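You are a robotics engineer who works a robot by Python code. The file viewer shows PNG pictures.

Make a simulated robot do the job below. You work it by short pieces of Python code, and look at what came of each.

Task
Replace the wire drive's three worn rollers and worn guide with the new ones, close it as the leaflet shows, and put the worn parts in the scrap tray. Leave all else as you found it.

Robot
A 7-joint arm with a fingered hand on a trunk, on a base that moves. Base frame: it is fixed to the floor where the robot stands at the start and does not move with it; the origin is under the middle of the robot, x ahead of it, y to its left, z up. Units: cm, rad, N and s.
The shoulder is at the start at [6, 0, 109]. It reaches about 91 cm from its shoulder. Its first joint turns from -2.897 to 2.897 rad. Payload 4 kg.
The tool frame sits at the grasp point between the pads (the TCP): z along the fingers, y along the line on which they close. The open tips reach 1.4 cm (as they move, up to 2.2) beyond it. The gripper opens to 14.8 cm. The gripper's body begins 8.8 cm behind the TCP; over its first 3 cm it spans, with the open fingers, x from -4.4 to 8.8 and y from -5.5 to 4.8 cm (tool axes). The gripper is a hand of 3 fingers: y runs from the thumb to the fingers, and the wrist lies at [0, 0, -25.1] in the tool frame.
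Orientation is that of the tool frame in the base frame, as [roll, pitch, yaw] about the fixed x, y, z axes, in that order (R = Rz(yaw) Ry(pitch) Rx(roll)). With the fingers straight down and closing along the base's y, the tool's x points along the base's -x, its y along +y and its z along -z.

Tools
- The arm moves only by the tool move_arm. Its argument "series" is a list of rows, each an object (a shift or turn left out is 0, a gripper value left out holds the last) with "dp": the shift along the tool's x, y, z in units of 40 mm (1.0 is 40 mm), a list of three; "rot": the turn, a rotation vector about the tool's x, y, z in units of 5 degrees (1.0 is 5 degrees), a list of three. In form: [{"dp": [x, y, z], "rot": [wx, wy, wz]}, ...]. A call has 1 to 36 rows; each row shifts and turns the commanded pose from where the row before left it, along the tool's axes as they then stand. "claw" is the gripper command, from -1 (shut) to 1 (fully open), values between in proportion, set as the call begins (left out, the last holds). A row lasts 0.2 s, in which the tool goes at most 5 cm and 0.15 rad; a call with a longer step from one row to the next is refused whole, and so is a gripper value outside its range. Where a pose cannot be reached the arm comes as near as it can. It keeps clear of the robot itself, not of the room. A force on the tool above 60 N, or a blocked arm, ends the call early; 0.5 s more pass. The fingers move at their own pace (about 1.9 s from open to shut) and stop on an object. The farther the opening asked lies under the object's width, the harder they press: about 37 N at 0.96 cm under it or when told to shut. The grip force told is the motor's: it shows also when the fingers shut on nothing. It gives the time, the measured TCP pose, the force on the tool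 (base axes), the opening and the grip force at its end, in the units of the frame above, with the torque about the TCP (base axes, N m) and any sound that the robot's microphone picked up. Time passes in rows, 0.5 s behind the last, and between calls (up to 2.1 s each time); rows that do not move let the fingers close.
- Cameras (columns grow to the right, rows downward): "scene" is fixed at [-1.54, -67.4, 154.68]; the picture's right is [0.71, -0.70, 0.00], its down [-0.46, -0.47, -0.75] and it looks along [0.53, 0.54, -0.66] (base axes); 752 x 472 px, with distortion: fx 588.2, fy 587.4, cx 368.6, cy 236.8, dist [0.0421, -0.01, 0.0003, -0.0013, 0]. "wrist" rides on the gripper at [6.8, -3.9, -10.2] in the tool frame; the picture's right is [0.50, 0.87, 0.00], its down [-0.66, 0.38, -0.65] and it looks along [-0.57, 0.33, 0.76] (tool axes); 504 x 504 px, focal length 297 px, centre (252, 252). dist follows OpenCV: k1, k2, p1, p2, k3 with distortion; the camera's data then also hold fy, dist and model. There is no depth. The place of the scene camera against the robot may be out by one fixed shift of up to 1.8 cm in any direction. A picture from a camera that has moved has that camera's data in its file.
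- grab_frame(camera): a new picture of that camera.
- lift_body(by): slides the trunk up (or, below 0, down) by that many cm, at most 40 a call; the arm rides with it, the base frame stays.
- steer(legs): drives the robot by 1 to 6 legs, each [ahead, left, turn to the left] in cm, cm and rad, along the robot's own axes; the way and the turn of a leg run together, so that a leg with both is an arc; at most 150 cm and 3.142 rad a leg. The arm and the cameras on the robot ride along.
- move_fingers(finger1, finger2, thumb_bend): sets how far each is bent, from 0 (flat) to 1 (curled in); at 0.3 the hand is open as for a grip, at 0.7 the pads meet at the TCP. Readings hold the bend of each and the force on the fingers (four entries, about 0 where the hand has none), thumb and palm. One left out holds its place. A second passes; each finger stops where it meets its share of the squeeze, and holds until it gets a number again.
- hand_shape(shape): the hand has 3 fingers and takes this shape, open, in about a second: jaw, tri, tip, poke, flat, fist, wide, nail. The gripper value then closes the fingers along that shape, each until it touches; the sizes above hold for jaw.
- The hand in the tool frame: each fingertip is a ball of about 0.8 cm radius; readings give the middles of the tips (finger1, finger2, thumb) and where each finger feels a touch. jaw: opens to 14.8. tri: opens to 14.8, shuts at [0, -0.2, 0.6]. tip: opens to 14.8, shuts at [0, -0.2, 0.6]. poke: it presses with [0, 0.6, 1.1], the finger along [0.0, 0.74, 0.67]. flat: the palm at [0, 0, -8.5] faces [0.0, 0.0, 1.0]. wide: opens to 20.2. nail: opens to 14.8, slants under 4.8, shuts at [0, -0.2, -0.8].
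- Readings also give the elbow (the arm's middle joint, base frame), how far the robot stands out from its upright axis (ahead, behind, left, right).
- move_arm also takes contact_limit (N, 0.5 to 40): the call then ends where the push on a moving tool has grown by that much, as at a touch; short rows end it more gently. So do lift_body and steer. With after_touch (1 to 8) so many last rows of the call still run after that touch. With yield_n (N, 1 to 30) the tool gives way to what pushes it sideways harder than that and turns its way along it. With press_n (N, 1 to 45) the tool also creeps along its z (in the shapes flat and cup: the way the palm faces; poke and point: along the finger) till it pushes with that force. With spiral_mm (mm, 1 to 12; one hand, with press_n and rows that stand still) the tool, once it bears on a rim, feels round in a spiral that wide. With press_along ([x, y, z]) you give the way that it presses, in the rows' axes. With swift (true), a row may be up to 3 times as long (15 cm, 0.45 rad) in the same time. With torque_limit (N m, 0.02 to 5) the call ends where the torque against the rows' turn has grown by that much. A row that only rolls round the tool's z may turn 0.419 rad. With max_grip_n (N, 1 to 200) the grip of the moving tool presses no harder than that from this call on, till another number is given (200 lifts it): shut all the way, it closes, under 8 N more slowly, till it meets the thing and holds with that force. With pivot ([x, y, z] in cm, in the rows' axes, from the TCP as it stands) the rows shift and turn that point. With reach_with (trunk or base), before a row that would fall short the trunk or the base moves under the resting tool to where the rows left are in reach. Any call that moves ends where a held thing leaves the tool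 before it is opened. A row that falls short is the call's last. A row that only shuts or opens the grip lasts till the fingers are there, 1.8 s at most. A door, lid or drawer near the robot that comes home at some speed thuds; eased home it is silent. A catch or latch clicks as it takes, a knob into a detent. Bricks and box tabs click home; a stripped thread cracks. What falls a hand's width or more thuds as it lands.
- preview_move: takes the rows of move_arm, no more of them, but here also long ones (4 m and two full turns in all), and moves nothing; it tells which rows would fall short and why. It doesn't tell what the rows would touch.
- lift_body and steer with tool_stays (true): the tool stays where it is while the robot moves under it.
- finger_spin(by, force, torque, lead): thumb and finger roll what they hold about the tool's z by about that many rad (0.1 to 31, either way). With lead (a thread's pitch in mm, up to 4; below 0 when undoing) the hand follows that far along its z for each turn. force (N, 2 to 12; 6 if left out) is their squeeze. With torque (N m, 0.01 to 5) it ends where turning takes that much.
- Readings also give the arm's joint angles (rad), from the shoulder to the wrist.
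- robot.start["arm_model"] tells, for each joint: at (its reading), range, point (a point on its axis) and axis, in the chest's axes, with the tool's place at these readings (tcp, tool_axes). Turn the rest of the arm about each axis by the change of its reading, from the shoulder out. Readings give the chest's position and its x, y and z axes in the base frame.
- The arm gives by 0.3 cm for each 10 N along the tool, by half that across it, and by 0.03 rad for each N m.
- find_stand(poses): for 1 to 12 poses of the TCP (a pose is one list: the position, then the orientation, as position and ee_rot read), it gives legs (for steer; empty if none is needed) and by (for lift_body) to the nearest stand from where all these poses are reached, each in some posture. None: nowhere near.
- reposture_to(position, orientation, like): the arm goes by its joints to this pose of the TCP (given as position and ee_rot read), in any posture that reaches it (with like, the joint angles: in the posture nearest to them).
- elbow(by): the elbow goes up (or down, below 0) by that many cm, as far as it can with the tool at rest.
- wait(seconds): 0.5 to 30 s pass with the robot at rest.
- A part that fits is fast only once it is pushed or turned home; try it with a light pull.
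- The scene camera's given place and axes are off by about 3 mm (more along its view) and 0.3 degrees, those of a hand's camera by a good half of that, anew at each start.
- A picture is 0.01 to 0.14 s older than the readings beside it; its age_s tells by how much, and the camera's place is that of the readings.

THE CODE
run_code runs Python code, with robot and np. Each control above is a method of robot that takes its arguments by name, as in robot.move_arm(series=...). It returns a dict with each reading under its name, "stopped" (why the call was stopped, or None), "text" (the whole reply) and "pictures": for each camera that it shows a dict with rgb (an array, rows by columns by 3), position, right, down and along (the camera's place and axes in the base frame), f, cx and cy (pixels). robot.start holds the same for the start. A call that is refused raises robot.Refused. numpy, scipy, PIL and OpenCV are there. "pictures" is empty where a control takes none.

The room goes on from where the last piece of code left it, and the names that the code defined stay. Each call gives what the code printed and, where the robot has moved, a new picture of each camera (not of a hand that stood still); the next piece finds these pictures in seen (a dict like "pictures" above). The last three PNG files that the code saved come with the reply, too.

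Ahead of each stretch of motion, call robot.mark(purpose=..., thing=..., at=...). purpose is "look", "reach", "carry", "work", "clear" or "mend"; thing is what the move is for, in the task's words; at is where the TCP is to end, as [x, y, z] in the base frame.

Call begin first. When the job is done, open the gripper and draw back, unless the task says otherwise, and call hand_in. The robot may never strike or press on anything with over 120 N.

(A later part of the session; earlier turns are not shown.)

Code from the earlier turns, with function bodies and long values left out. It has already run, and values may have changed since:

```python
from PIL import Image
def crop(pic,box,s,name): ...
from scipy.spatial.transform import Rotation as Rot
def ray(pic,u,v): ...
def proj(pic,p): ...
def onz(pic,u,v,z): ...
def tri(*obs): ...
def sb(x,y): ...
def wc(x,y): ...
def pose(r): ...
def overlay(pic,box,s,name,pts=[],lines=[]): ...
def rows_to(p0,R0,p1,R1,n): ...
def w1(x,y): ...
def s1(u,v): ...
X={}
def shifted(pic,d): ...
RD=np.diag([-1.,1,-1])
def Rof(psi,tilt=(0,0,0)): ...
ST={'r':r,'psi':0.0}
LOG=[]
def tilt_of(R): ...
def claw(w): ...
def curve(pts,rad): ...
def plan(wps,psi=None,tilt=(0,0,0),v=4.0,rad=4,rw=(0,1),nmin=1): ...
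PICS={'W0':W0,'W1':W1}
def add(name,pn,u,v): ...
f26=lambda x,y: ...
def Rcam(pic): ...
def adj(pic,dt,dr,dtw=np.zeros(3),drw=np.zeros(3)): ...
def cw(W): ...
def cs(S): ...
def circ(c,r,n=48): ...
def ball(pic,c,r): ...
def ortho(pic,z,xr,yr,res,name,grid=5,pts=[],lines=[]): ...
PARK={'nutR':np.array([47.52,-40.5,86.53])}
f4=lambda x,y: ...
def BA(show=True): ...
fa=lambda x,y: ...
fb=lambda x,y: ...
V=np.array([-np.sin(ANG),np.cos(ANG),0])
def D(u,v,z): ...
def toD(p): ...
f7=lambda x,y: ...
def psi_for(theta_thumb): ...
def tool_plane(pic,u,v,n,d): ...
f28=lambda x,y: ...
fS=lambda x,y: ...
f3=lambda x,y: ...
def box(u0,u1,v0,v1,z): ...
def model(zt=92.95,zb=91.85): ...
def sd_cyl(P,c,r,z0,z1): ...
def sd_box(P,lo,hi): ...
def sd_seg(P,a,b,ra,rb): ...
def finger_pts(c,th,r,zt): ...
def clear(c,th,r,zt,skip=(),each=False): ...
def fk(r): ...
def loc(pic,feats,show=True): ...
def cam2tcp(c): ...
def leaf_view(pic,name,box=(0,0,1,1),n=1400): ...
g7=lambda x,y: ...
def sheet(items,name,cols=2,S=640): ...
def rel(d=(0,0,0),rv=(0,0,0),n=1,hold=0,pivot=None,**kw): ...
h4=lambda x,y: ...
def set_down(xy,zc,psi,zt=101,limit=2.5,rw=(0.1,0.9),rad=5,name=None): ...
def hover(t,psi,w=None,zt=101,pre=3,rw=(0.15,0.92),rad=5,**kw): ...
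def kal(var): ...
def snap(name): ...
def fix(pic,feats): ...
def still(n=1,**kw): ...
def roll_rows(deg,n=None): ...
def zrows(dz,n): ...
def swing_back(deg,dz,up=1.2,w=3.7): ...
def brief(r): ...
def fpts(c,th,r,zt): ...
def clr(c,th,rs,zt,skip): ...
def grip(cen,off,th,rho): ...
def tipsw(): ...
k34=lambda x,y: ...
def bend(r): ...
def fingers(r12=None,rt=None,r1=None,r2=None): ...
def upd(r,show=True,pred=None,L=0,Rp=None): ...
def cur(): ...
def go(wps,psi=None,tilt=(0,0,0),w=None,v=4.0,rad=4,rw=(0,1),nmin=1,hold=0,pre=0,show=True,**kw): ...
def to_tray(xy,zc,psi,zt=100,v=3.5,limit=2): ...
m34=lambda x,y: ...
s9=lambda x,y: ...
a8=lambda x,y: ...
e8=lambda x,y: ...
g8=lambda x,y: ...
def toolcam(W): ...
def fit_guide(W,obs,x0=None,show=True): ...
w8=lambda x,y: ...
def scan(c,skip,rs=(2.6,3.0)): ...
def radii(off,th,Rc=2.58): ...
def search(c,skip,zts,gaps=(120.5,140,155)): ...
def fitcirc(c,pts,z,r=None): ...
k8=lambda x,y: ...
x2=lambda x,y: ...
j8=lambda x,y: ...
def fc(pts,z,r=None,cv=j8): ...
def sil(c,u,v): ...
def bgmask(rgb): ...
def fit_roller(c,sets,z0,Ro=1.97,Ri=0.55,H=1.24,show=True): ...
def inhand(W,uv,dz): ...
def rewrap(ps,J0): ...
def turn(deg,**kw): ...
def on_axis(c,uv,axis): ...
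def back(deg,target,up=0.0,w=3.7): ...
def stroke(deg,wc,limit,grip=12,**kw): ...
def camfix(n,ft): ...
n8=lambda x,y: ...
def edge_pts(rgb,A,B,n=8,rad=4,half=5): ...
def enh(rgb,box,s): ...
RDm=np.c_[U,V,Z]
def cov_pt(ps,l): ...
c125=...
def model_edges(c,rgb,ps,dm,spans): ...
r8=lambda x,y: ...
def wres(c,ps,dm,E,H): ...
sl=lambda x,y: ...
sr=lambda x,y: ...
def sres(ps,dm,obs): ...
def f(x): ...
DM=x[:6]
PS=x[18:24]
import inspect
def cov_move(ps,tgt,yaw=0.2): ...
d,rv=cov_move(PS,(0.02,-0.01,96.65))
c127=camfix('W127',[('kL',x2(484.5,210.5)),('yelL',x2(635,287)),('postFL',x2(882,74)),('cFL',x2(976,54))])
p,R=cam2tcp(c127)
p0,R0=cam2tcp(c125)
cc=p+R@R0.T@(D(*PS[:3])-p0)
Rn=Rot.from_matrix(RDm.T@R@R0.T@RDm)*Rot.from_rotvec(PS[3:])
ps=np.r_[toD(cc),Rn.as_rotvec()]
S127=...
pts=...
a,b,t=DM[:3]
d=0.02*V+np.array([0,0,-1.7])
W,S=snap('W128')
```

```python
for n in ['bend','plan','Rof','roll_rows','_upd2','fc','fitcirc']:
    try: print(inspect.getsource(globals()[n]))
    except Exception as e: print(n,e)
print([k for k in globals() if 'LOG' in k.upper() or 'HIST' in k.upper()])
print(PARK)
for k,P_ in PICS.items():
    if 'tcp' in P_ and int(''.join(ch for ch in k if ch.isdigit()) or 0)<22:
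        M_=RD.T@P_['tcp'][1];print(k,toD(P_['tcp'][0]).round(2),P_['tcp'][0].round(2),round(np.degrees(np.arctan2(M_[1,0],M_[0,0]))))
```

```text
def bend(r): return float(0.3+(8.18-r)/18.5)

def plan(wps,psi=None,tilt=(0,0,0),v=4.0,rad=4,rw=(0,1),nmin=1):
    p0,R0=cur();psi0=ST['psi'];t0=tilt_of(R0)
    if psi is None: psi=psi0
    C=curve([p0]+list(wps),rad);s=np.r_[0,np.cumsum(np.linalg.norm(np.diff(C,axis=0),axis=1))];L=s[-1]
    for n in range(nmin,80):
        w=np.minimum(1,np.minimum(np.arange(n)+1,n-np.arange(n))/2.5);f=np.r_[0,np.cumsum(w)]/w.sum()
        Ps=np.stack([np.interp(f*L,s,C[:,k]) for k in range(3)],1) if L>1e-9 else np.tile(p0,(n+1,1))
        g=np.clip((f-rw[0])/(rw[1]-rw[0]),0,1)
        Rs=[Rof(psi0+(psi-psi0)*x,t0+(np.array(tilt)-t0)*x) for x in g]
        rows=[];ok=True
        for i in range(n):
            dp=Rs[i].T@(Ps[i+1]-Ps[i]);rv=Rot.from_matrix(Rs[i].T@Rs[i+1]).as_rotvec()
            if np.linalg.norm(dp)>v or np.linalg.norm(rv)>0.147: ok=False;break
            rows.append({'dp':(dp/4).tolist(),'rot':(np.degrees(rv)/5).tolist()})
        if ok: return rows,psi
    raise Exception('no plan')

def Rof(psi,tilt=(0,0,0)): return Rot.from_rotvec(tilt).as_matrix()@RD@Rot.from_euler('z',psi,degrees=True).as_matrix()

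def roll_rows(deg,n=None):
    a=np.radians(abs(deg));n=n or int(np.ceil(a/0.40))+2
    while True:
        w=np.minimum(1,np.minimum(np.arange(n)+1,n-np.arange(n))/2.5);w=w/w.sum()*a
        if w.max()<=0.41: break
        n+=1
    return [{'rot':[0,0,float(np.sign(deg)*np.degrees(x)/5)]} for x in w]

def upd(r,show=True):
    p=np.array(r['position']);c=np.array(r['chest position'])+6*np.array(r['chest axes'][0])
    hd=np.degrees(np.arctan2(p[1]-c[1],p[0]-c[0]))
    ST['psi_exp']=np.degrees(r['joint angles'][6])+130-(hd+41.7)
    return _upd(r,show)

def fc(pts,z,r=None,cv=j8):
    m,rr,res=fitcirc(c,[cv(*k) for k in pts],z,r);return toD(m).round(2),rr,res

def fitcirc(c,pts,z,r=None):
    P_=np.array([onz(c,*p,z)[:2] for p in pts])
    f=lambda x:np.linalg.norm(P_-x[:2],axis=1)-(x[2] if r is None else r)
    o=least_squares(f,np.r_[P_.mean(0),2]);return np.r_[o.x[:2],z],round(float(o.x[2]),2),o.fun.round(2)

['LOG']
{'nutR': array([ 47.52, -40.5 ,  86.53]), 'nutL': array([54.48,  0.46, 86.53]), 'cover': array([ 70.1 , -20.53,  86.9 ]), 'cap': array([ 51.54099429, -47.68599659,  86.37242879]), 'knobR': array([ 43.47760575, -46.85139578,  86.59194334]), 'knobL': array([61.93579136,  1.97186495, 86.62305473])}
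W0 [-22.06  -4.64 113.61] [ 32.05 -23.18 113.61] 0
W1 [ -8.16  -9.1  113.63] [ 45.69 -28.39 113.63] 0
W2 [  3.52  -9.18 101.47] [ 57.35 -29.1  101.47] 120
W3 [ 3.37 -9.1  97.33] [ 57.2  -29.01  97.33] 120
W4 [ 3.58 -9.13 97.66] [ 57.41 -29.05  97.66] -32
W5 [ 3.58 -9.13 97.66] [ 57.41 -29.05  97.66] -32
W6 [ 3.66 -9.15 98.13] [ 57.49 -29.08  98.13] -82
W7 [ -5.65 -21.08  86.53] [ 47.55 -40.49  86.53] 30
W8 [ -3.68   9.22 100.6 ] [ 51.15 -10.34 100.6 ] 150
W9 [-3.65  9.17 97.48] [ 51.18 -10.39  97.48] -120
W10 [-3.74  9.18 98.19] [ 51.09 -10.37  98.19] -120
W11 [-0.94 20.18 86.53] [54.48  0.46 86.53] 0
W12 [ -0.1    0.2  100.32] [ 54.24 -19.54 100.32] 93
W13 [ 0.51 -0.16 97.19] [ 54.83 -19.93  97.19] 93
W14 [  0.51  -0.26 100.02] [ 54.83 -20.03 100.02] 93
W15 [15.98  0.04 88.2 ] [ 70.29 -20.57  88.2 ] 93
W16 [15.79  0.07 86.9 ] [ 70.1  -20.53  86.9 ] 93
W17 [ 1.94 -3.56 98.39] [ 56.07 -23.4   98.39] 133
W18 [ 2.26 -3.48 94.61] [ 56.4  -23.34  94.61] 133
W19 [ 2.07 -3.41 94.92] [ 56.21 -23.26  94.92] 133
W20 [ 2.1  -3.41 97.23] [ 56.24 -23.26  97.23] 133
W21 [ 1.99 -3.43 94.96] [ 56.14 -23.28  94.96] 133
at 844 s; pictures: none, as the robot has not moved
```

```python
print(type(LOG),len(LOG))
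def show(i):
    r=LOG[i]
    print(i,r['t'],toD(r['position']).round(2),r.get('shape'),'w',r['gripper_width'],'b',r.get('bend'),'tips',r.get('fingertips'),'F',r['force'],'Mz',r['moment'][2],'gf',r['finger_force'],r['stopped'])
try:
    for i in list(range(0,min(len(LOG),62)))+list(range(len(LOG)-12,len(LOG))): show(i)
except Exception as e: print(e,LOG[0])
```

```text
31 293.8 [ 2.07 -3.41 94.93] tip w 1.31 b [0.67, 0.67, 0.66] tips [[1.27, 0.8, 0.57], [-1.25, 0.72, 0.57], [0.0, -1.45, 0.61]] F [-1.6, 0.6, 0.3] Mz 0.0 gf 10.6 None
32 296.1 [ 2.06 -3.39 97.28] tip w 1.37 b [0.67, 0.67, 0.66] tips [[1.17, 0.74, 0.44], [-1.04, 0.75, 0.6], [-0.08, -1.33, 0.52]] F [1.1, -0.4, -1.8] Mz 0.03 gf 14.8 None
33 299.5 [ 1.98 -3.39 95.02] tip w 1.31 b [0.67, 0.67, 0.66] tips [[1.17, 0.74, 0.44], [-1.08, 0.64, 0.58], [-0.07, -1.43, 0.55]] F [0.3, 1.6, -0.9] Mz -0.01 gf 15.2 stopped in row 14: the force on the tool changed by as much as was asked; the commanded pose now lies on the row's line, as far along as the tool got
34 300.8 [ 2.01 -3.45 94.87] tip w 1.3 b [0.67, 0.67, 0.66] tips [[1.17, 0.74, 0.44], [-1.08, 0.64, 0.58], [-0.07, -1.43, 0.55]] F [-0.4, -0.5, 6.5] Mz 0.0 gf 15.3 None
35 304.7 [ 1.99 -3.67 94.92] tip w 1.33 b [0.67, 0.67, 0.66] tips [[1.11, 0.9, 0.53], [-1.19, 0.55, 0.6], [0.0, -1.33, 0.61]] F [1.1, -3.1, 1.2] Mz -0.16 gf 15.1 None
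36 305.8 [ 2.03 -3.4  94.8 ] tip w 1.4 b [0.67, 0.68, 0.66] tips [[1.2, 0.77, 0.51], [-1.01, 0.66, 0.51], [0.03, -1.4, 0.49]] F [-0.7, -2.9, 1.0] Mz -0.09 gf 30.1 None
37 308.0 [ 1.99 -3.29 94.63] tip w 1.49 b [0.68, 0.68, 0.66] tips [[0.97, 0.84, 0.46], [-1.08, 0.71, 0.5], [0.04, -1.32, 0.47]] F [-1.6, -1.8, 17.1] Mz 0.02 gf 30.3 None
38 310.1 [ 2.01 -3.31 94.76] tip w 1.46 b [0.68, 0.68, 0.66] tips [[1.07, 0.79, 0.36], [-1.08, 0.71, 0.5], [0.04, -1.32, 0.47]] F [0.6, -0.8, -1.4] Mz -0.02 gf 29.8 None
39 311.6 [ 2.08 -3.36 95.11] tip w 1.46 b [0.68, 0.68, 0.66] tips [[1.07, 0.79, 0.36], [-1.08, 0.71, 0.5], [0.04, -1.32, 0.47]] F [-0.9, 0.7, -2.2] Mz -0.03 gf 30.0 None
40 312.4 [ 2.   -3.36 94.85] tip w 1.46 b [0.68, 0.68, 0.66] tips [[1.09, 0.73, 0.45], [-1.08, 0.71, 0.5], [0.04, -1.32, 0.47]] F [-0.6, -0.2, -0.1] Mz 0.04 gf 29.8 None
41 318.1 [ 2.06 -3.57 94.79] tip w 1.33 b [0.69, 0.68, 0.66] tips [[0.75, 1.01, 0.36], [-1.05, 0.56, 0.57], [-0.04, -1.42, 0.6]] F [-0.8, -5.3, -1.1] Mz -0.39 gf 29.9 None
42 319.1 [ 1.27 -3.43 95.06] tip w 0.0 b [0.74, 0.8, 0.71] tips [[0.93, -1.22, -0.06], [1.47, 0.31, -0.75], [0.06, -0.37, 0.19]] F [-9.0, -1.8, 3.9] Mz -0.05 gf 30.1 stopped in row 3: the held thing left the tool; the commanded pose is now the measured one
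43 320.5 [ 2.61 -3.26 97.33] tip w 3.64 b [0.6, 0.6, 0.61] tips [[2.22, 1.25, 0.66], [-2.25, 1.33, 0.61], [0.03, -2.62, 0.54]] F [-0.3, -0.3, -0.4] Mz -0.01 gf 0.1 None
44 322.4 [ 2.01 -3.36 96.4 ] tip w 2.84 b [0.63, 0.63, 0.62] tips [[1.93, 1.04, 0.47], [-1.8, 1.0, 0.57], [0.03, -2.12, 0.59]] F [-0.5, 0.6, -0.1] Mz 0.0 gf 0.0 None
45 323.4 [ 1.89 -3.3  94.78] tip w 2.84 b [0.63, 0.63, 0.62] tips [[1.93, 1.04, 0.47], [-1.8, 1.0, 0.57], [0.03, -2.12, 0.59]] F [0.4, 0.7, -0.1] Mz -0.02 gf 0.1 None
46 326.3 [ 1.88 -3.3  94.76] tip w 1.53 b [0.67, 0.67, 0.66] tips [[1.28, 0.66, 0.47], [-1.2, 0.73, 0.55], [-0.06, -1.27, 0.46]] F [0.2, 0.3, 0.0] Mz 0.03 gf 12.6 None
47 327.8 [ 2.29 -3.37 95.2 ] tip w 1.56 b [0.68, 0.67, 0.66] tips [[1.25, 0.64, 0.53], [-1.29, 0.59, 0.48], [0.03, -1.38, 0.5]] F [-6.8, 2.1, -1.0] Mz 0.02 gf 18.0 None
48 328.9 [ 2.23 -3.31 95.22] tip w 1.56 b [0.68, 0.67, 0.66] tips [[1.25, 0.64, 0.53], [-1.22, 0.7, 0.43], [0.03, -1.38, 0.5]] F [-4.8, 1.2, -6.3] Mz 0.05 gf 18.4 None
49 330.2 [ 2.47 -3.41 96.11] tip w 1.62 b [0.67, 0.67, 0.66] tips [[1.32, 0.74, 0.49], [-1.22, 0.7, 0.43], [0.03, -1.21, 0.63]] F [0.6, 0.3, -0.1] Mz -0.02 gf 12.3 None
50 333.2 [ -1.29 -27.92  87.33] tip w 1.53 b [0.67, 0.67, 0.66] tips [[1.32, 0.74, 0.49], [-1.18, 0.77, 0.51], [0.03, -1.21, 0.63]] F [-1.0, -0.1, 0.0] Mz -0.01 gf 12.9 None
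51 335.2 [ -1.34 -28.09  86.35] tip w 1.54 b [0.67, 0.67, 0.66] tips [[1.17, 0.67, 0.63], [-1.21, 0.68, 0.57], [0.03, -1.21, 0.63]] F [0.6, 0.4, 1.1] Mz 0.03 gf 15.6 stopped in row 7: the force on the tool changed by as much as was asked; the commanded pose now lies on the row's line, as far along as the tool got
52 339.7 [-2.27 -3.29 97.43] tip w 4.16 b [0.59, 0.59, 0.59] tips [[2.33, 1.34, 0.57], [-2.43, 1.38, 0.46], [0.01, -2.87, 0.59]] F [-0.4, 0.5, -0.6] Mz -0.01 gf 0.1 None
53 341.4 [-1.97 -3.56 94.92] tip w 4.16 b [0.59, 0.59, 0.59] tips [[2.33, 1.34, 0.57], [-2.43, 1.38, 0.46], [0.01, -2.87, 0.59]] F [-0.2, 0.1, 0.1] Mz 0.02 gf 0.0 None
54 405.9 [-2.07 -3.45 95.18] tip w 3.61 b [0.6, 0.6, 0.6] tips [[2.16, 1.34, 0.6], [-2.28, 1.33, 0.49], [0.03, -2.57, 0.62]] F [0.3, 0.4, 0.5] Mz 0.01 gf 0.1 None
55 448.3 [-1.99 -3.43 95.96] tip w 2.36 b [0.63, 0.64, 0.63] tips [[1.72, 1.09, 0.67], [-1.67, 0.97, 0.56], [0.03, -1.9, 0.61]] F [0.2, -0.3, 0.4] Mz 0.0 gf 4.5 it has come off its thread and is still held
56 453.4 [ -9.3  -27.77  87.65] tip w 2.25 b [0.64, 0.64, 0.64] tips [[1.72, 1.09, 0.67], [-1.63, 0.99, 0.51], [0.03, -1.9, 0.61]] F [0.3, -0.5, 0.3] Mz -0.02 gf 8.3 None
57 455.2 [ -9.35 -27.65  86.63] tip w 2.25 b [0.64, 0.64, 0.64] tips [[1.72, 1.09, 0.67], [-1.63, 0.99, 0.51], [-0.03, -1.82, 0.67]] F [-0.1, 0.2, 1.7] Mz 0.01 gf 10.4 stopped in row 7: the force on the tool changed by as much as was asked; the commanded pose now lies on the row's line, as far along as the tool got
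58 462.3 [-2.03  3.38 96.86] tip w 3.77 b [0.6, 0.6, 0.6] tips [[2.24, 1.42, 0.61], [-2.38, 1.43, 0.64], [0.0, -2.65, 0.58]] F [-0.3, -0.5, -0.1] Mz 0.01 gf 0.1 None
59 463.5 [-2.08  3.29 94.81] tip w 3.77 b [0.6, 0.6, 0.6] tips [[2.24, 1.42, 0.61], [-2.38, 1.43, 0.64], [0.0, -2.65, 0.58]] F [-0.6, -0.4, 0.2] Mz 0.01 gf 0.0 None
60 465.9 [-2.08  3.28 94.8 ] tip w 2.53 b [0.64, 0.63, 0.64] tips [[1.78, 0.88, 0.54], [-1.77, 1.0, 0.47], [-0.03, -1.9, 0.62]] F [1.3, 1.6, 0.1] Mz -0.01 gf 12.0 None
61 469.5 [-2.01  3.44 94.97] tip w 2.38 b [0.64, 0.64, 0.64] tips [[1.8, 1.02, 0.64], [-1.62, 1.02, 0.54], [-0.04, -1.81, 0.54]] F [2.7, 2.5, -0.2] Mz -0.04 gf 12.2 None
187 826.1 [ 2.06 -3.27 94.76] tip w 1.7 b [0.68, 0.67, 0.66] tips [[1.26, 0.63, 0.5], [-1.29, 0.61, 0.51], [0.04, -1.27, 0.39]] F [0.6, 0.6, 0.3] Mz 0.02 gf 22.6 None
188 827.0 [ 2.03 -3.29 95.24] tip w 1.67 b [0.68, 0.67, 0.66] tips [[1.26, 0.63, 0.5], [-1.29, 0.61, 0.51], [0.04, -1.27, 0.39]] F [0.3, 0.5, 0.1] Mz 0.02 gf 21.7 None
189 828.6 [ 2.03 -3.27 94.81] tip w 1.67 b [0.68, 0.67, 0.66] tips [[1.26, 0.63, 0.5], [-1.29, 0.61, 0.51], [0.04, -1.27, 0.39]] F [-0.4, 0.7, 0.4] Mz -0.01 gf 21.9 stopped in row 5: the force on the tool changed by as much as was asked; the commanded pose now lies on the row's line, as far along as the tool got
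190 830.4 [ 1.81 -3.32 96.53] tip w 2.6 b [0.64, 0.63, 0.63] tips [[1.68, 1.04, 0.48], [-1.81, 0.98, 0.56], [0.04, -2.09, 0.62]] F [-0.5, -0.3, -0.5] Mz -0.03 gf 0.0 None
191 833.2 [15.51  0.17 90.08] tip w 4.44 b [0.59, 0.58, 0.58] tips [[2.65, 1.48, 0.48], [-2.57, 1.52, 0.53], [-0.04, -3.01, 0.55]] F [-0.7, 0.0, 0.5] Mz 0.01 gf 0.1 None
192 835.0 [15.38 -0.01 86.99] tip w 4.46 b [0.59, 0.58, 0.58] tips [[2.65, 1.48, 0.48], [-2.57, 1.52, 0.53], [-0.04, -3.01, 0.55]] F [-0.6, -1.0, 2.3] Mz -0.02 gf 0.1 None
193 836.2 [15.34 -0.06 87.09] fingers w 2.03 b [0.63, 0.6, 0.67] tips [[1.74, 1.13, 0.72], [-2.17, 1.32, 0.76], [0.0, -1.86, 0.81]] F [-0.9, 1.4, 7.9] Mz -0.06 gf 6.0 None
194 837.1 [15.45 -0.13 87.34] fingers w 1.55 b [0.62, 0.6, 0.69] tips [[1.84, 1.38, 0.61], [-2.19, 1.48, 0.76], [0.07, -1.09, 0.57]] F [0.7, 0.1, -0.6] Mz -0.02 gf 8.4 None
195 838.0 [15.47 -0.12 87.35] fingers w 1.51 b [0.62, 0.6, 0.69] tips [[1.79, 1.38, 0.59], [-2.03, 1.46, 0.73], [0.07, -1.09, 0.57]] F [0.1, -0.6, -0.4] Mz -0.01 gf 9.6 None
196 841.2 [ -0.25  -0.06 101.04] fingers w 1.51 b [0.62, 0.6, 0.68] tips [[1.72, 1.36, 0.61], [-2.03, 1.46, 0.73], [0.07, -1.09, 0.57]] F [-1.1, -0.3, -0.8] Mz 0.01 gf 10.1 None
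197 842.7 [-0.2   0.07 98.92] fingers w 1.51 b [0.62, 0.6, 0.68] tips [[1.72, 1.36, 0.61], [-2.03, 1.46, 0.73], [0.07, -1.09, 0.57]] F [0.2, -0.3, -1.4] Mz -0.02 gf 10.4 None
198 844.3 [-0.23 -0.06 97.26] fingers w 1.5 b [0.62, 0.6, 0.68] tips [[1.72, 1.36, 0.61], [-2.03, 1.46, 0.73], [0.07, -1.09, 0.57]] F [0.0, -0.7, 0.1] Mz 0.0 gf 10.4 None
at 844 s; pictures: none, as the robot has not moved
```

```python
S=PICS['SW128']
print('nutL seen',onz(S,326.8,194.0,86.44).round(2),'nutR seen',onz(S,480.8,339.0,86.44).round(2))
t=np.array([54.48,0.46,89.4])
robot.mark(purpose='reach',thing='left cover nut',at=t.tolist())
r=hover(t,10,w=3.9,zt=101.8,pre=3,rw=(0.12,0.9),rad=4)
W,S=snap('W129')
Image.fromarray(W['rgb']).resize((1008,1008),Image.LANCZOS).save('w.png')
crop(S,(300,140,505,290),6,'s.png')
```

```text
nutL seen [54.27  0.03 86.44] nutR seen [ 47.39 -40.65  86.44]
t 849.2 p [54.38, 0.52, 89.38] psi 9.8 tilt [-0.1 -0. ] F [0.1, 0.1, 0.5] M [-0.02, 0.01, 0.0] w 3.84 gf 0.0 ff [0.0, 0.0, 0.0, 0.0, 0.1, 0.0] 
  tips [[2.33, 1.43, 0.63], [-2.34, 1.3, 0.5], [-0.06, -2.71, 0.63]] bend [0.6, 0.6, 0.59] J [0.147, 0.34, 0.284, 2.224, -0.168, 0.599, -1.141] stop None ["joints allow a turn about the tool's z of: [5.236, -2.793]"]
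  in drive [-1.06 20.27 89.37]
at 849 s; pictures: scene, wrist, w.png, s.png
```

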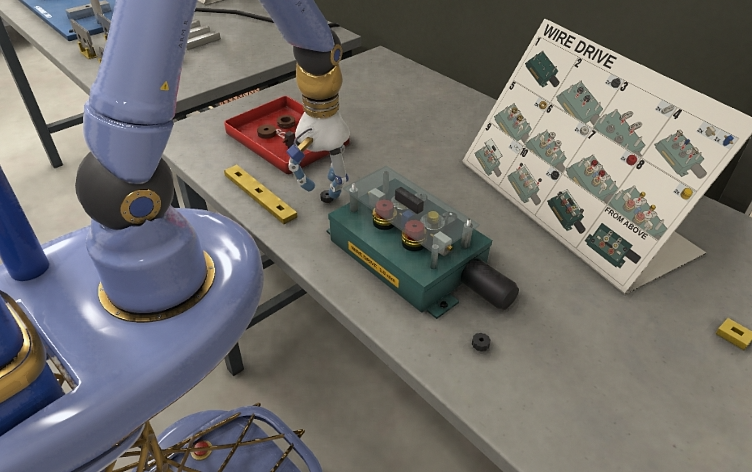

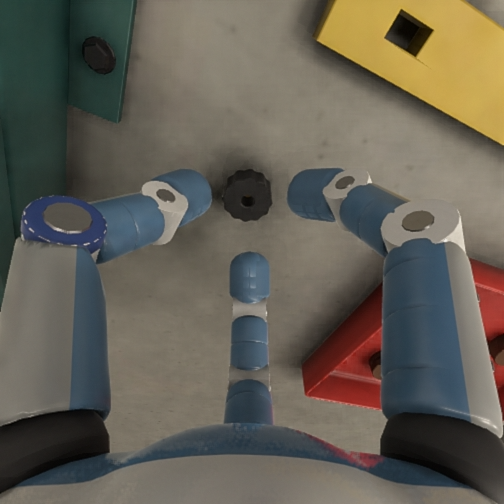

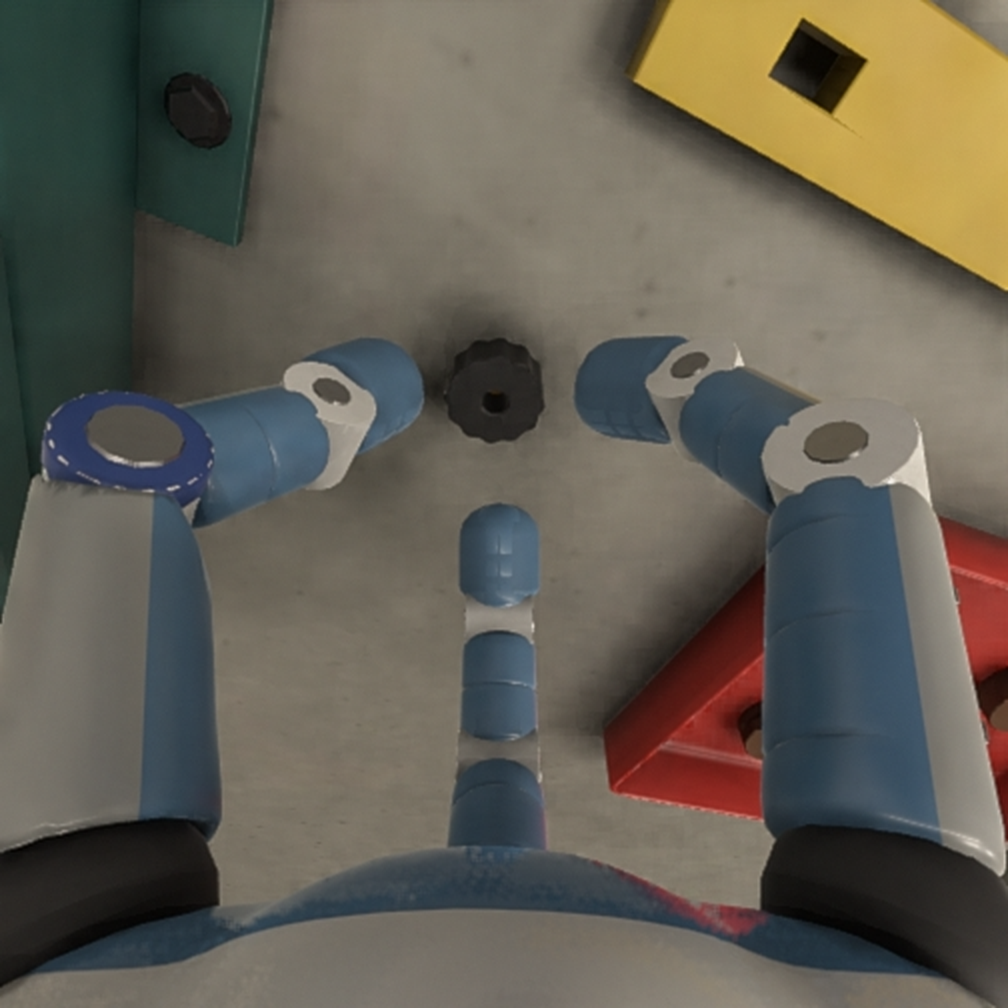

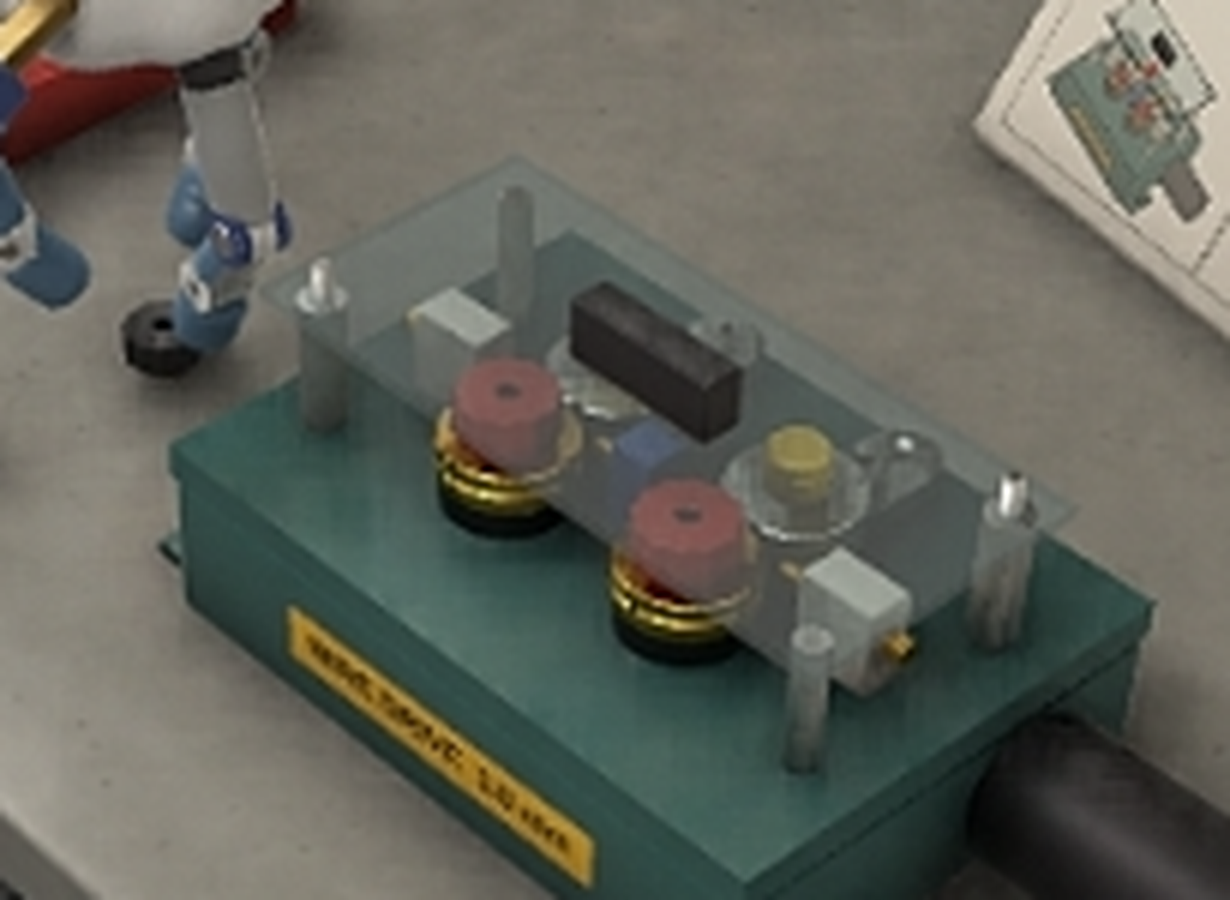

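```python
c=cw(W);p,R=cam2tcp(c)
for z in (86.2,86.3,86.44): print(z,onz(c,*x2(494.5,401),z).round(2),p.round(2))
crop(W,(200,150,300,250),8,'w.png')
im=Image.new('RGB',(1600,800));
for i,n in enumerate(['W10','W11']):
    im.paste(Image.fromarray(PICS[n]['rgb']).crop((200,170,300,270)).resize((800,800),Image.LANCZOS),(800*i,0))
im.save('s.png')
```

```text
86.2 [54.82  0.58 86.2 ] [54.49  0.57 89.42]
86.3 [54.76  0.56 86.3 ] [54.49  0.57 89.42]
86.44 [54.68  0.54 86.44] [54.49  0.57 89.42]
at 849 s; pictures: w.png, s.png
```

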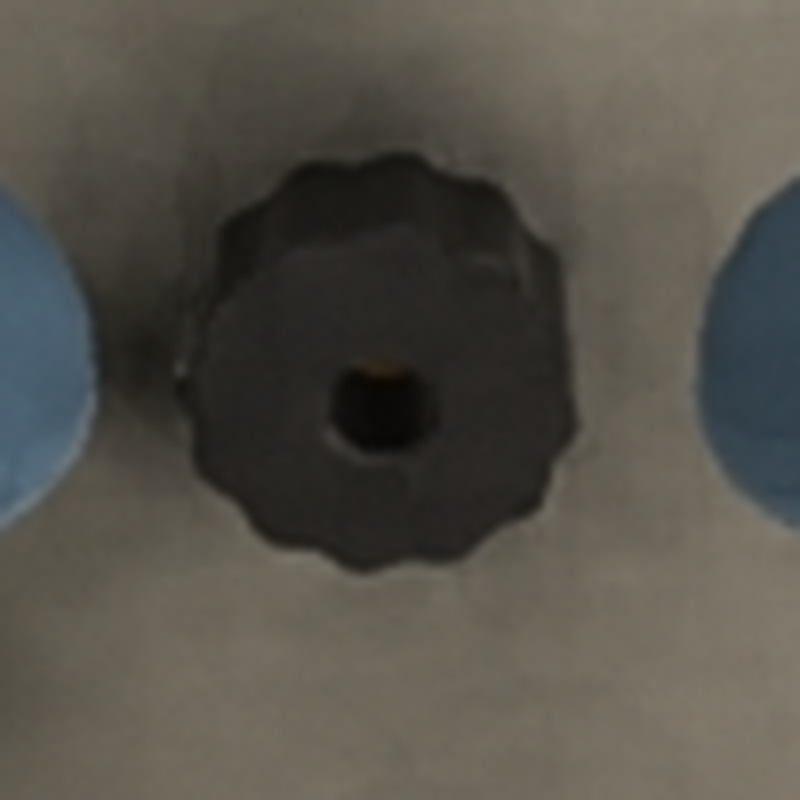

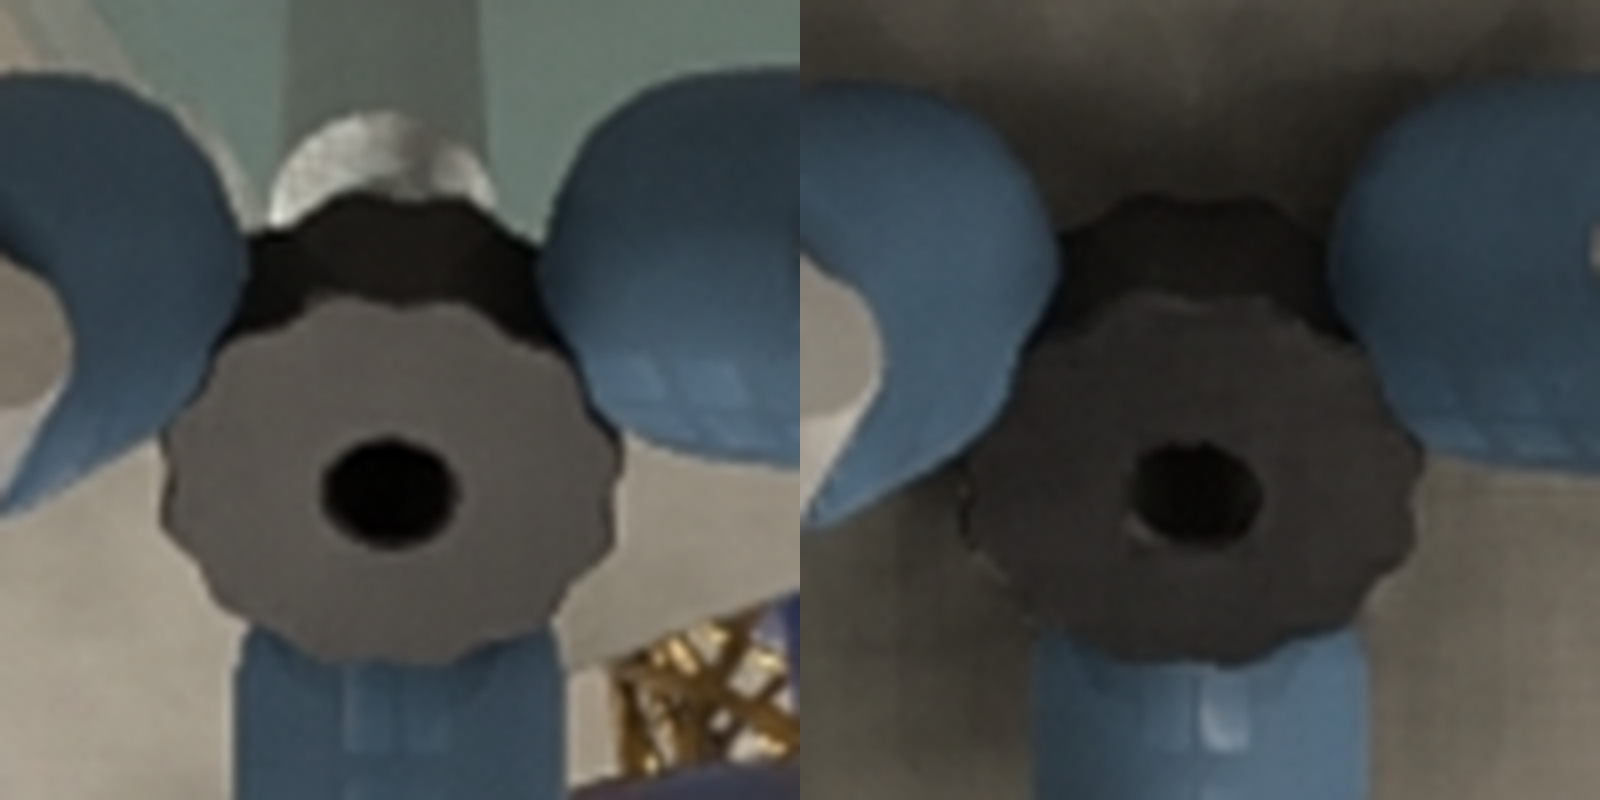

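```python
uv11=(200+396/8-.5,170+494/8-.5);uv10=(200+392/8-.5,170+492/8-.5);uv=(200+382/8-.5,150+407/8-.5)
for n,u in (('W10',uv10),('W11',uv11)):
    cc=cw(PICS[n]);pp,RR=cam2tcp(cc);print(n,pp.round(2),on_axis(cc,u,pp))
    for dz in (0.2,0.3,0.4): print(dz,(RR.T@inhand(PICS[n],u,dz)).round(2))
for z in (86.1,86.2,86.3,86.4,86.5):
    print(z,onz(cw(PICS['W11']),*uv11,z).round(2),onz(c,*uv,z).round(2), 'width', np.linalg.norm(onz(c,200+185/8,150+400/8,z)-onz(c,200+578/8,150+420/8,z)).round(3), np.linalg.norm(onz(cw(PICS['W11']),200+160/8,170+515/8,z)-onz(cw(PICS['W11']),200+622/8,170+460/8,z)).round(3))
```

```text
W10 [ 51.23 -10.46  98.06] (97.94, 0.02)
0.2 [-0.04  0.05  0.2 ]
0.3 [-0.1   0.08  0.3 ]
0.4 [-0.17  0.12  0.4 ]
W11 [54.72  0.49 86.55] (86.45, 0.05)
0.2 [-0.04  0.07  0.2 ]
0.3 [-0.1   0.11  0.3 ]
0.4 [-0.17  0.15  0.4 ]
86.1 [54.92  0.66 86.1 ] [54.89  0.63 86.1 ] width 2.58 2.614
86.2 [54.86  0.62 86.2 ] [54.83  0.61 86.2 ] width 2.561 2.589
86.3 [54.79  0.59 86.3 ] [54.78  0.59 86.3 ] width 2.542 2.565
86.4 [54.73  0.55 86.4 ] [54.72  0.58 86.4 ] width 2.523 2.54
86.5 [54.66  0.51 86.5 ] [54.66  0.56 86.5 ] width 2.504 2.515
at 849 s; pictures: none, as the robot has not moved
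```

```python
N=onz(c,*uv,86.45);d=N-p;d[2]=86.66-p[2];print(d)
robot.mark(purpose='reach',thing='left cover nut',at=(ST['c']+d).round(1).tolist())
r=go(ST['c']+d,v=1.0,contact_limit=3)
if r['stopped'] is None or ST['p'][2]<86.85:
    r=still(4,claw=claw(1.4),max_grip_n=12)
W,S=snap('W130')
crop(W,(190,160,310,280),8,'w.png')
```

```text
[ 0.19893349 -0.0057463  -2.75960737]
t 850.7 p [54.41, 0.45, 86.61] psi 9.8 tilt [-0.1  0.1] F [-0.3, -0.4, -0.3] M [0.01, 0.02, 0.03] w 3.84 gf 0.0 ff [0.0, 0.0, 0.0, 0.1, 0.0, 0.1] 
  tips [[2.33, 1.43, 0.63], [-2.34, 1.3, 0.5], [-0.06, -2.71, 0.63]] bend [0.6, 0.6, 0.59] J [0.122, 0.415, 0.255, 2.231, -0.209, 0.518, -1.107] stop None ["joints allow a turn about the tool's z of: [5.236, -2.793]"]
  in drive [-0.97 20.21 86.59]
t 852.0 p [54.41, 0.45, 86.63] psi 9.8 tilt [-0.1 -0. ] F [-0.1, -0.1, -0.5] M [-0.01, 0.0, 0.0] w 2.24 gf 11.8 ff [10.0, 10.2, 0.1, 0.1, 9.5, 0.1] 
  tips [[1.48, 0.88, 0.46], [-1.57, 0.82, 0.4], [-0.02, -1.81, 0.48]] bend [0.65, 0.65, 0.64] J [0.122, 0.415, 0.255, 2.231, -0.209, 0.518, -1.107] stop None ['mean force: [-0.2, 0.02, -0.04]', 'touch: [[0.95, 0.75, 0.54], [-1.09, 0.46, 0.44], [-0.05, -1.12, 0.52]]', "joints allow a turn about the tool's z of: [5.236, -2.793]"]
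at 852 s; pictures: scene, wrist, w.png
```

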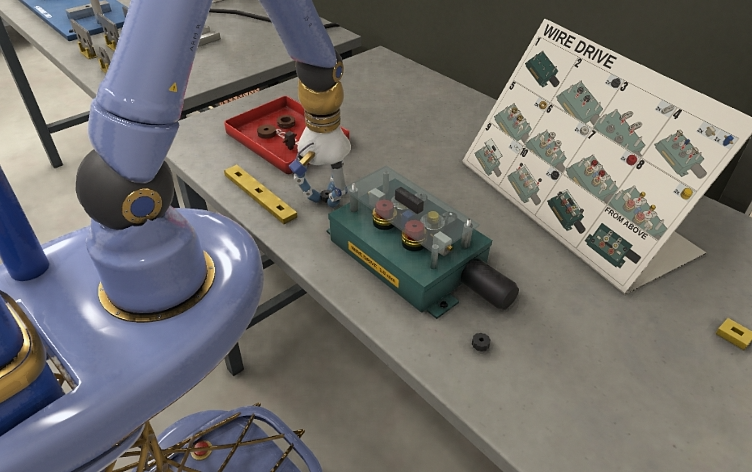

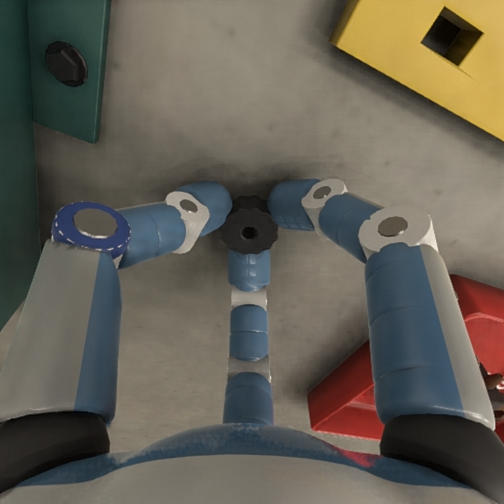

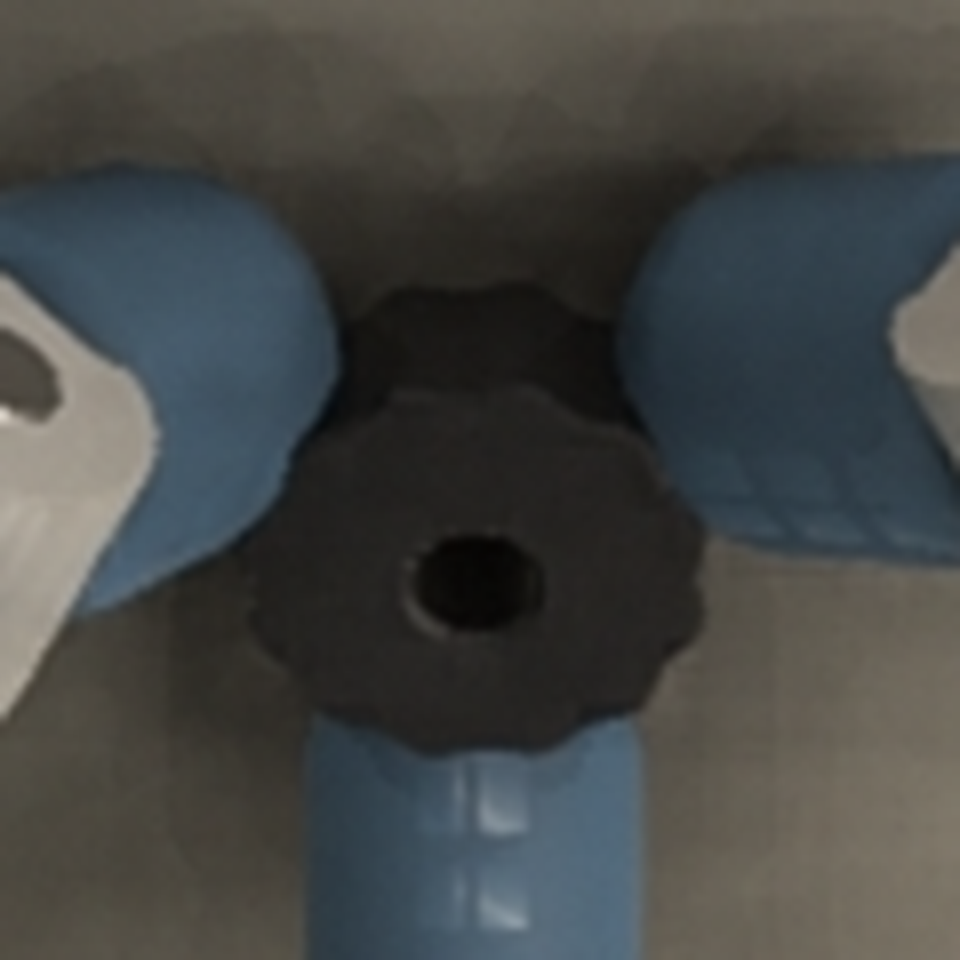

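```python
print(on_axis(cw(W),j8(475,583),cam2tcp(cw(W))[0]), cam2tcp(cw(W))[0].round(2))
t=D(-3.63,9.2,99.8)
robot.mark(purpose='carry',thing='left cover nut',at=D(-3.63,9.2,97.9).round(1).tolist())
r=hover(t,-55,zt=101.2,pre=0,rw=(0.08,0.92),rad=4)
W,S=snap('W131')
Image.fromarray(W['rgb']).resize((1008,1008),Image.LANCZOS).save('w.png')
crop(W,(190,160,310,280),8,'w2.png')
```

```text
(86.66, 0.04) [54.53  0.46 86.69]
t 854.7 p [51.19, -10.43, 99.93] psi -55.1 tilt [0.  0.1] F [-0.3, -0.5, -1.0] M [-0.01, 0.01, -0.05] w 2.22 gf 11.7 ff [9.5, 10.3, 0.0, 0.1, 9.8, 0.0] 
  tips [[1.66, 0.92, 0.47], [-1.57, 0.82, 0.4], [-0.02, -1.81, 0.48]] bend [0.65, 0.65, 0.64] J [0.532, 0.051, 0.318, 2.19, -0.021, 0.906, -2.738] stop None ['touch: [[1.11, 0.6, 0.49], [-1.01, 0.51, 0.55], [-0.01, -1.24, 0.45]]', "joints allow a turn about the tool's z of: [5.76, -0.175]"]
  in drive [-3.6   9.16 99.89]
at 855 s; pictures: scene, wrist, w.png, w2.png
```

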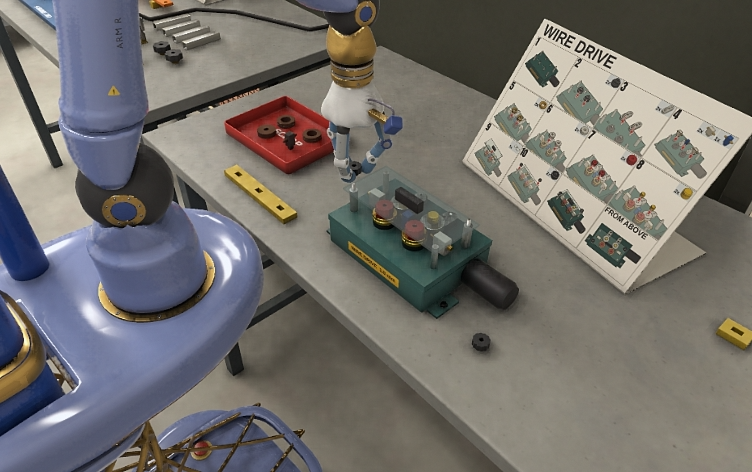

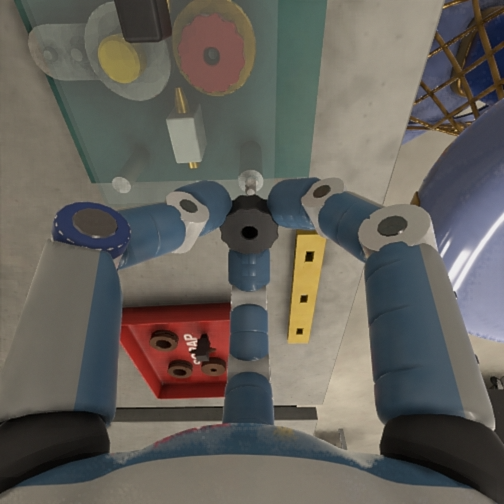

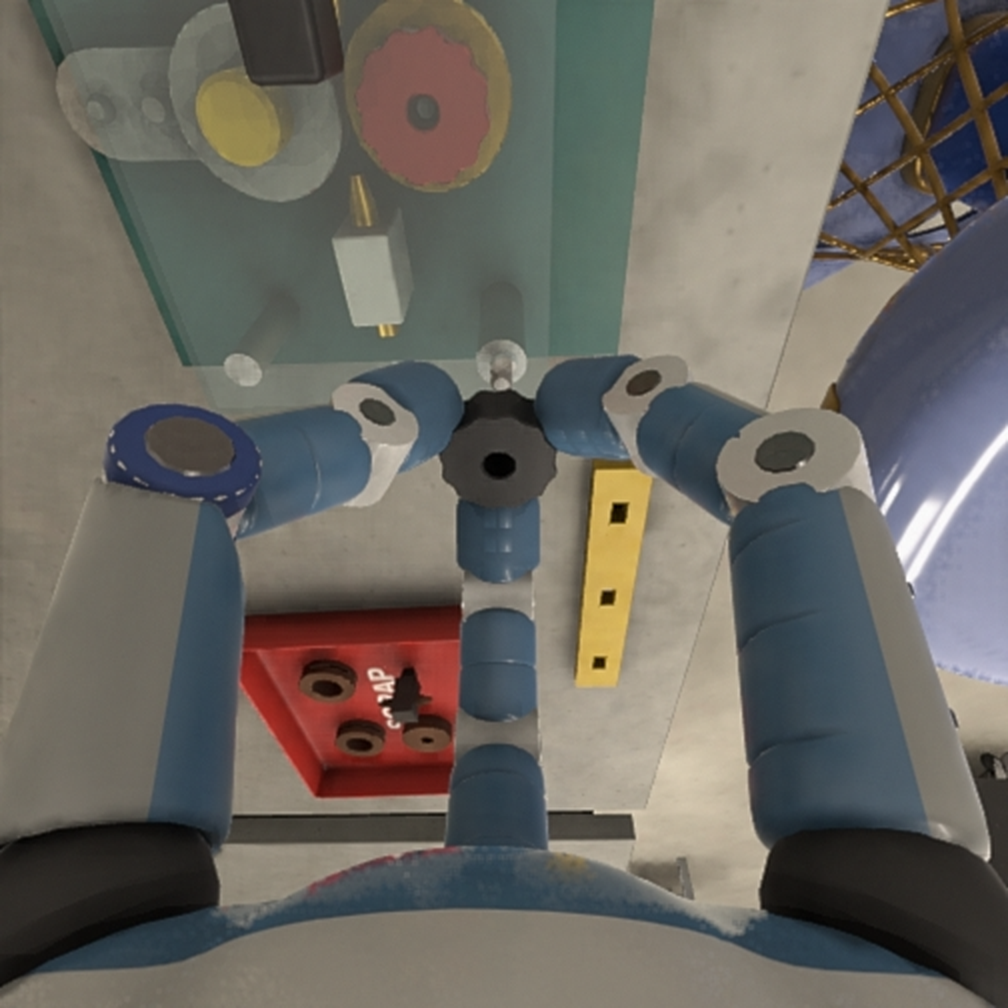

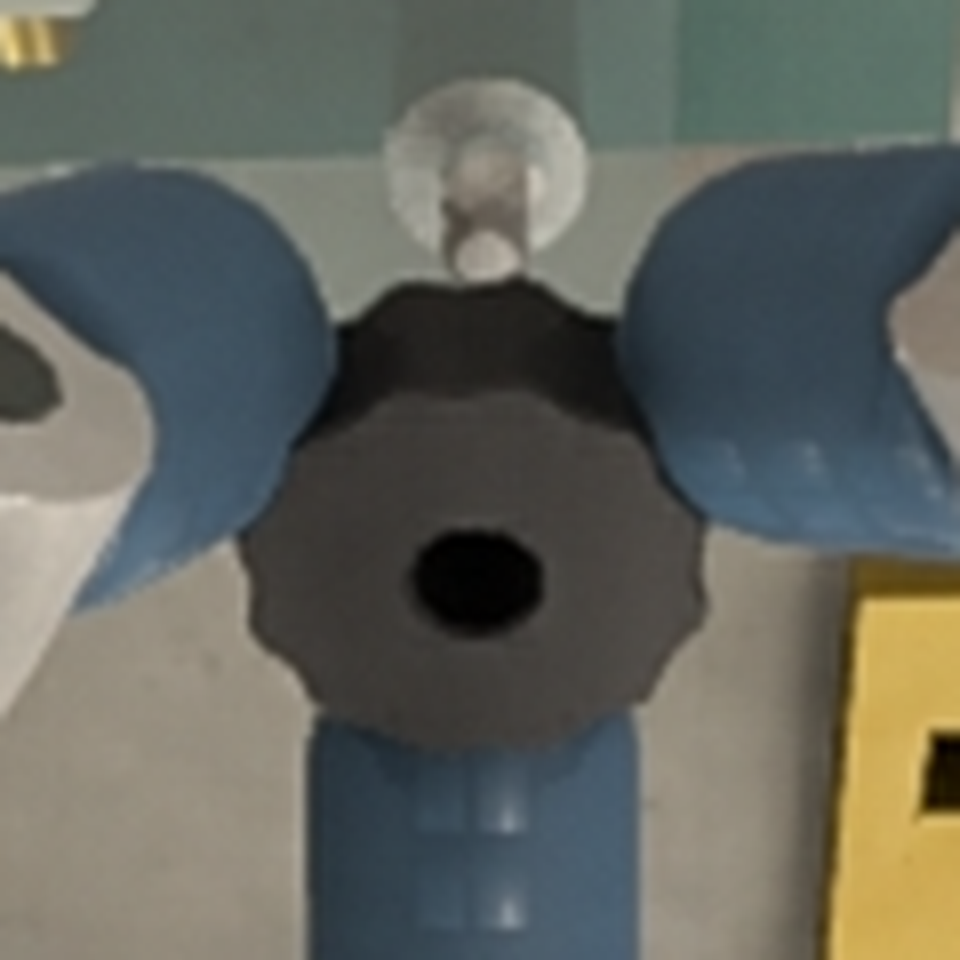

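```python
c=fix(W,[(X['kL'],x2(423.5,111)),(X['yelL'],x2(236,123)),(X['postFL'],x2(242.5,369)),(X['cFL'],x2(183,366)),(X['studL'],j8(486,256)),(D(-3.62,9.2,95.08),j8(486,168))])
p,R=cam2tcp(c)
st=onz(c,*j8(486,256),96.23);pt=onz(c,*j8(486,168),95.08);print('stud',toD(st).round(2),toD(pt).round(2))
for dz in (0.05,0.12,0.2):
    h=onz(c,*j8(476,581),p[2]-dz);print(dz,toD(h).round(2),'off',(R.T@(h-p)).round(2),'width',np.linalg.norm(onz(c,*j8(242,545),p[2]-dz)-onz(c,*j8(708,600),p[2]-dz)).round(3))
print(tilt_of(R)*57.3)
```

```text
loc [-0.03 -0.03 -0.08] [ 0.    0.09 -0.11] res [-1.2  0.8  0.7 -1.8 -0.1  0.2  0.2 -0.3  0.4  0.  -0.1  0.4]
tcp in drive [-3.55  9.16 99.85] was [-3.56  9.17 99.91] aim [-3.58  9.18 99.83]
stud [-3.63  9.21 96.23] [-3.63  9.18 95.08]
0.05 [-3.59  9.17 99.8 ] off [0.02 0.04 0.05] width 2.531
0.12 [-3.59  9.22 99.73] off [-0.03  0.07  0.12] width 2.548
0.2 [-3.59  9.28 99.65] off [-0.08  0.1   0.2 ] width 2.568
[0.00665513 0.15165683 0.        ]
at 855 s; pictures: none, as the robot has not moved
```

```python
h=onz(c,*j8(476,581),p[2]-0.09);HO=R.T@(h-p);HO[2]=0
d=D(-3.63,9.2,0)-h;d[2]=0
tp=p+d
r=go([[tp[0],tp[1],98.6],[tp[0],tp[1],97.4]],v=0.4,rad=0.3,contact_limit=2.5)
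W,S=snap('W132')
Image.fromarray(W['rgb']).resize((1008,1008),Image.LANCZOS).save('w.png')
crop(W,(190,160,310,280),8,'w2.png')
```

```text
t 857.1 p [51.26, -10.39, 97.42] psi -55.1 tilt [0.  0.1] F [-1.1, 0.1, 0.8] M [0.02, 0.01, 0.03] w 2.23 gf 12.2 ff [10.0, 11.3, 0.0, 0.0, 9.8, 0.0] 
  tips [[1.66, 0.92, 0.47], [-1.57, 0.82, 0.4], [0.06, -1.72, 0.54]] bend [0.65, 0.65, 0.64] J [0.522, 0.096, 0.316, 2.227, -0.042, 0.827, -2.716] stop stopped in row 8: the force on the tool changed by as much as was asked; the commanded pose now lies on the row's line, as far along as the tool got ['touch: [[1.06, 0.58, 0.48], [-1.14, 0.52, 0.52], [0.0, -1.19, 0.5]]', "joints allow a turn about the tool's z of: [5.76, -0.349]", "stopped in row 8: the force on the tool changed by as much as was asked; the commanded pose now lies on the row's line, as far along as the tool got"]
  in drive [-3.56  9.22 97.41]
at 857 s; pictures: scene, wrist, w.png, w2.png
```

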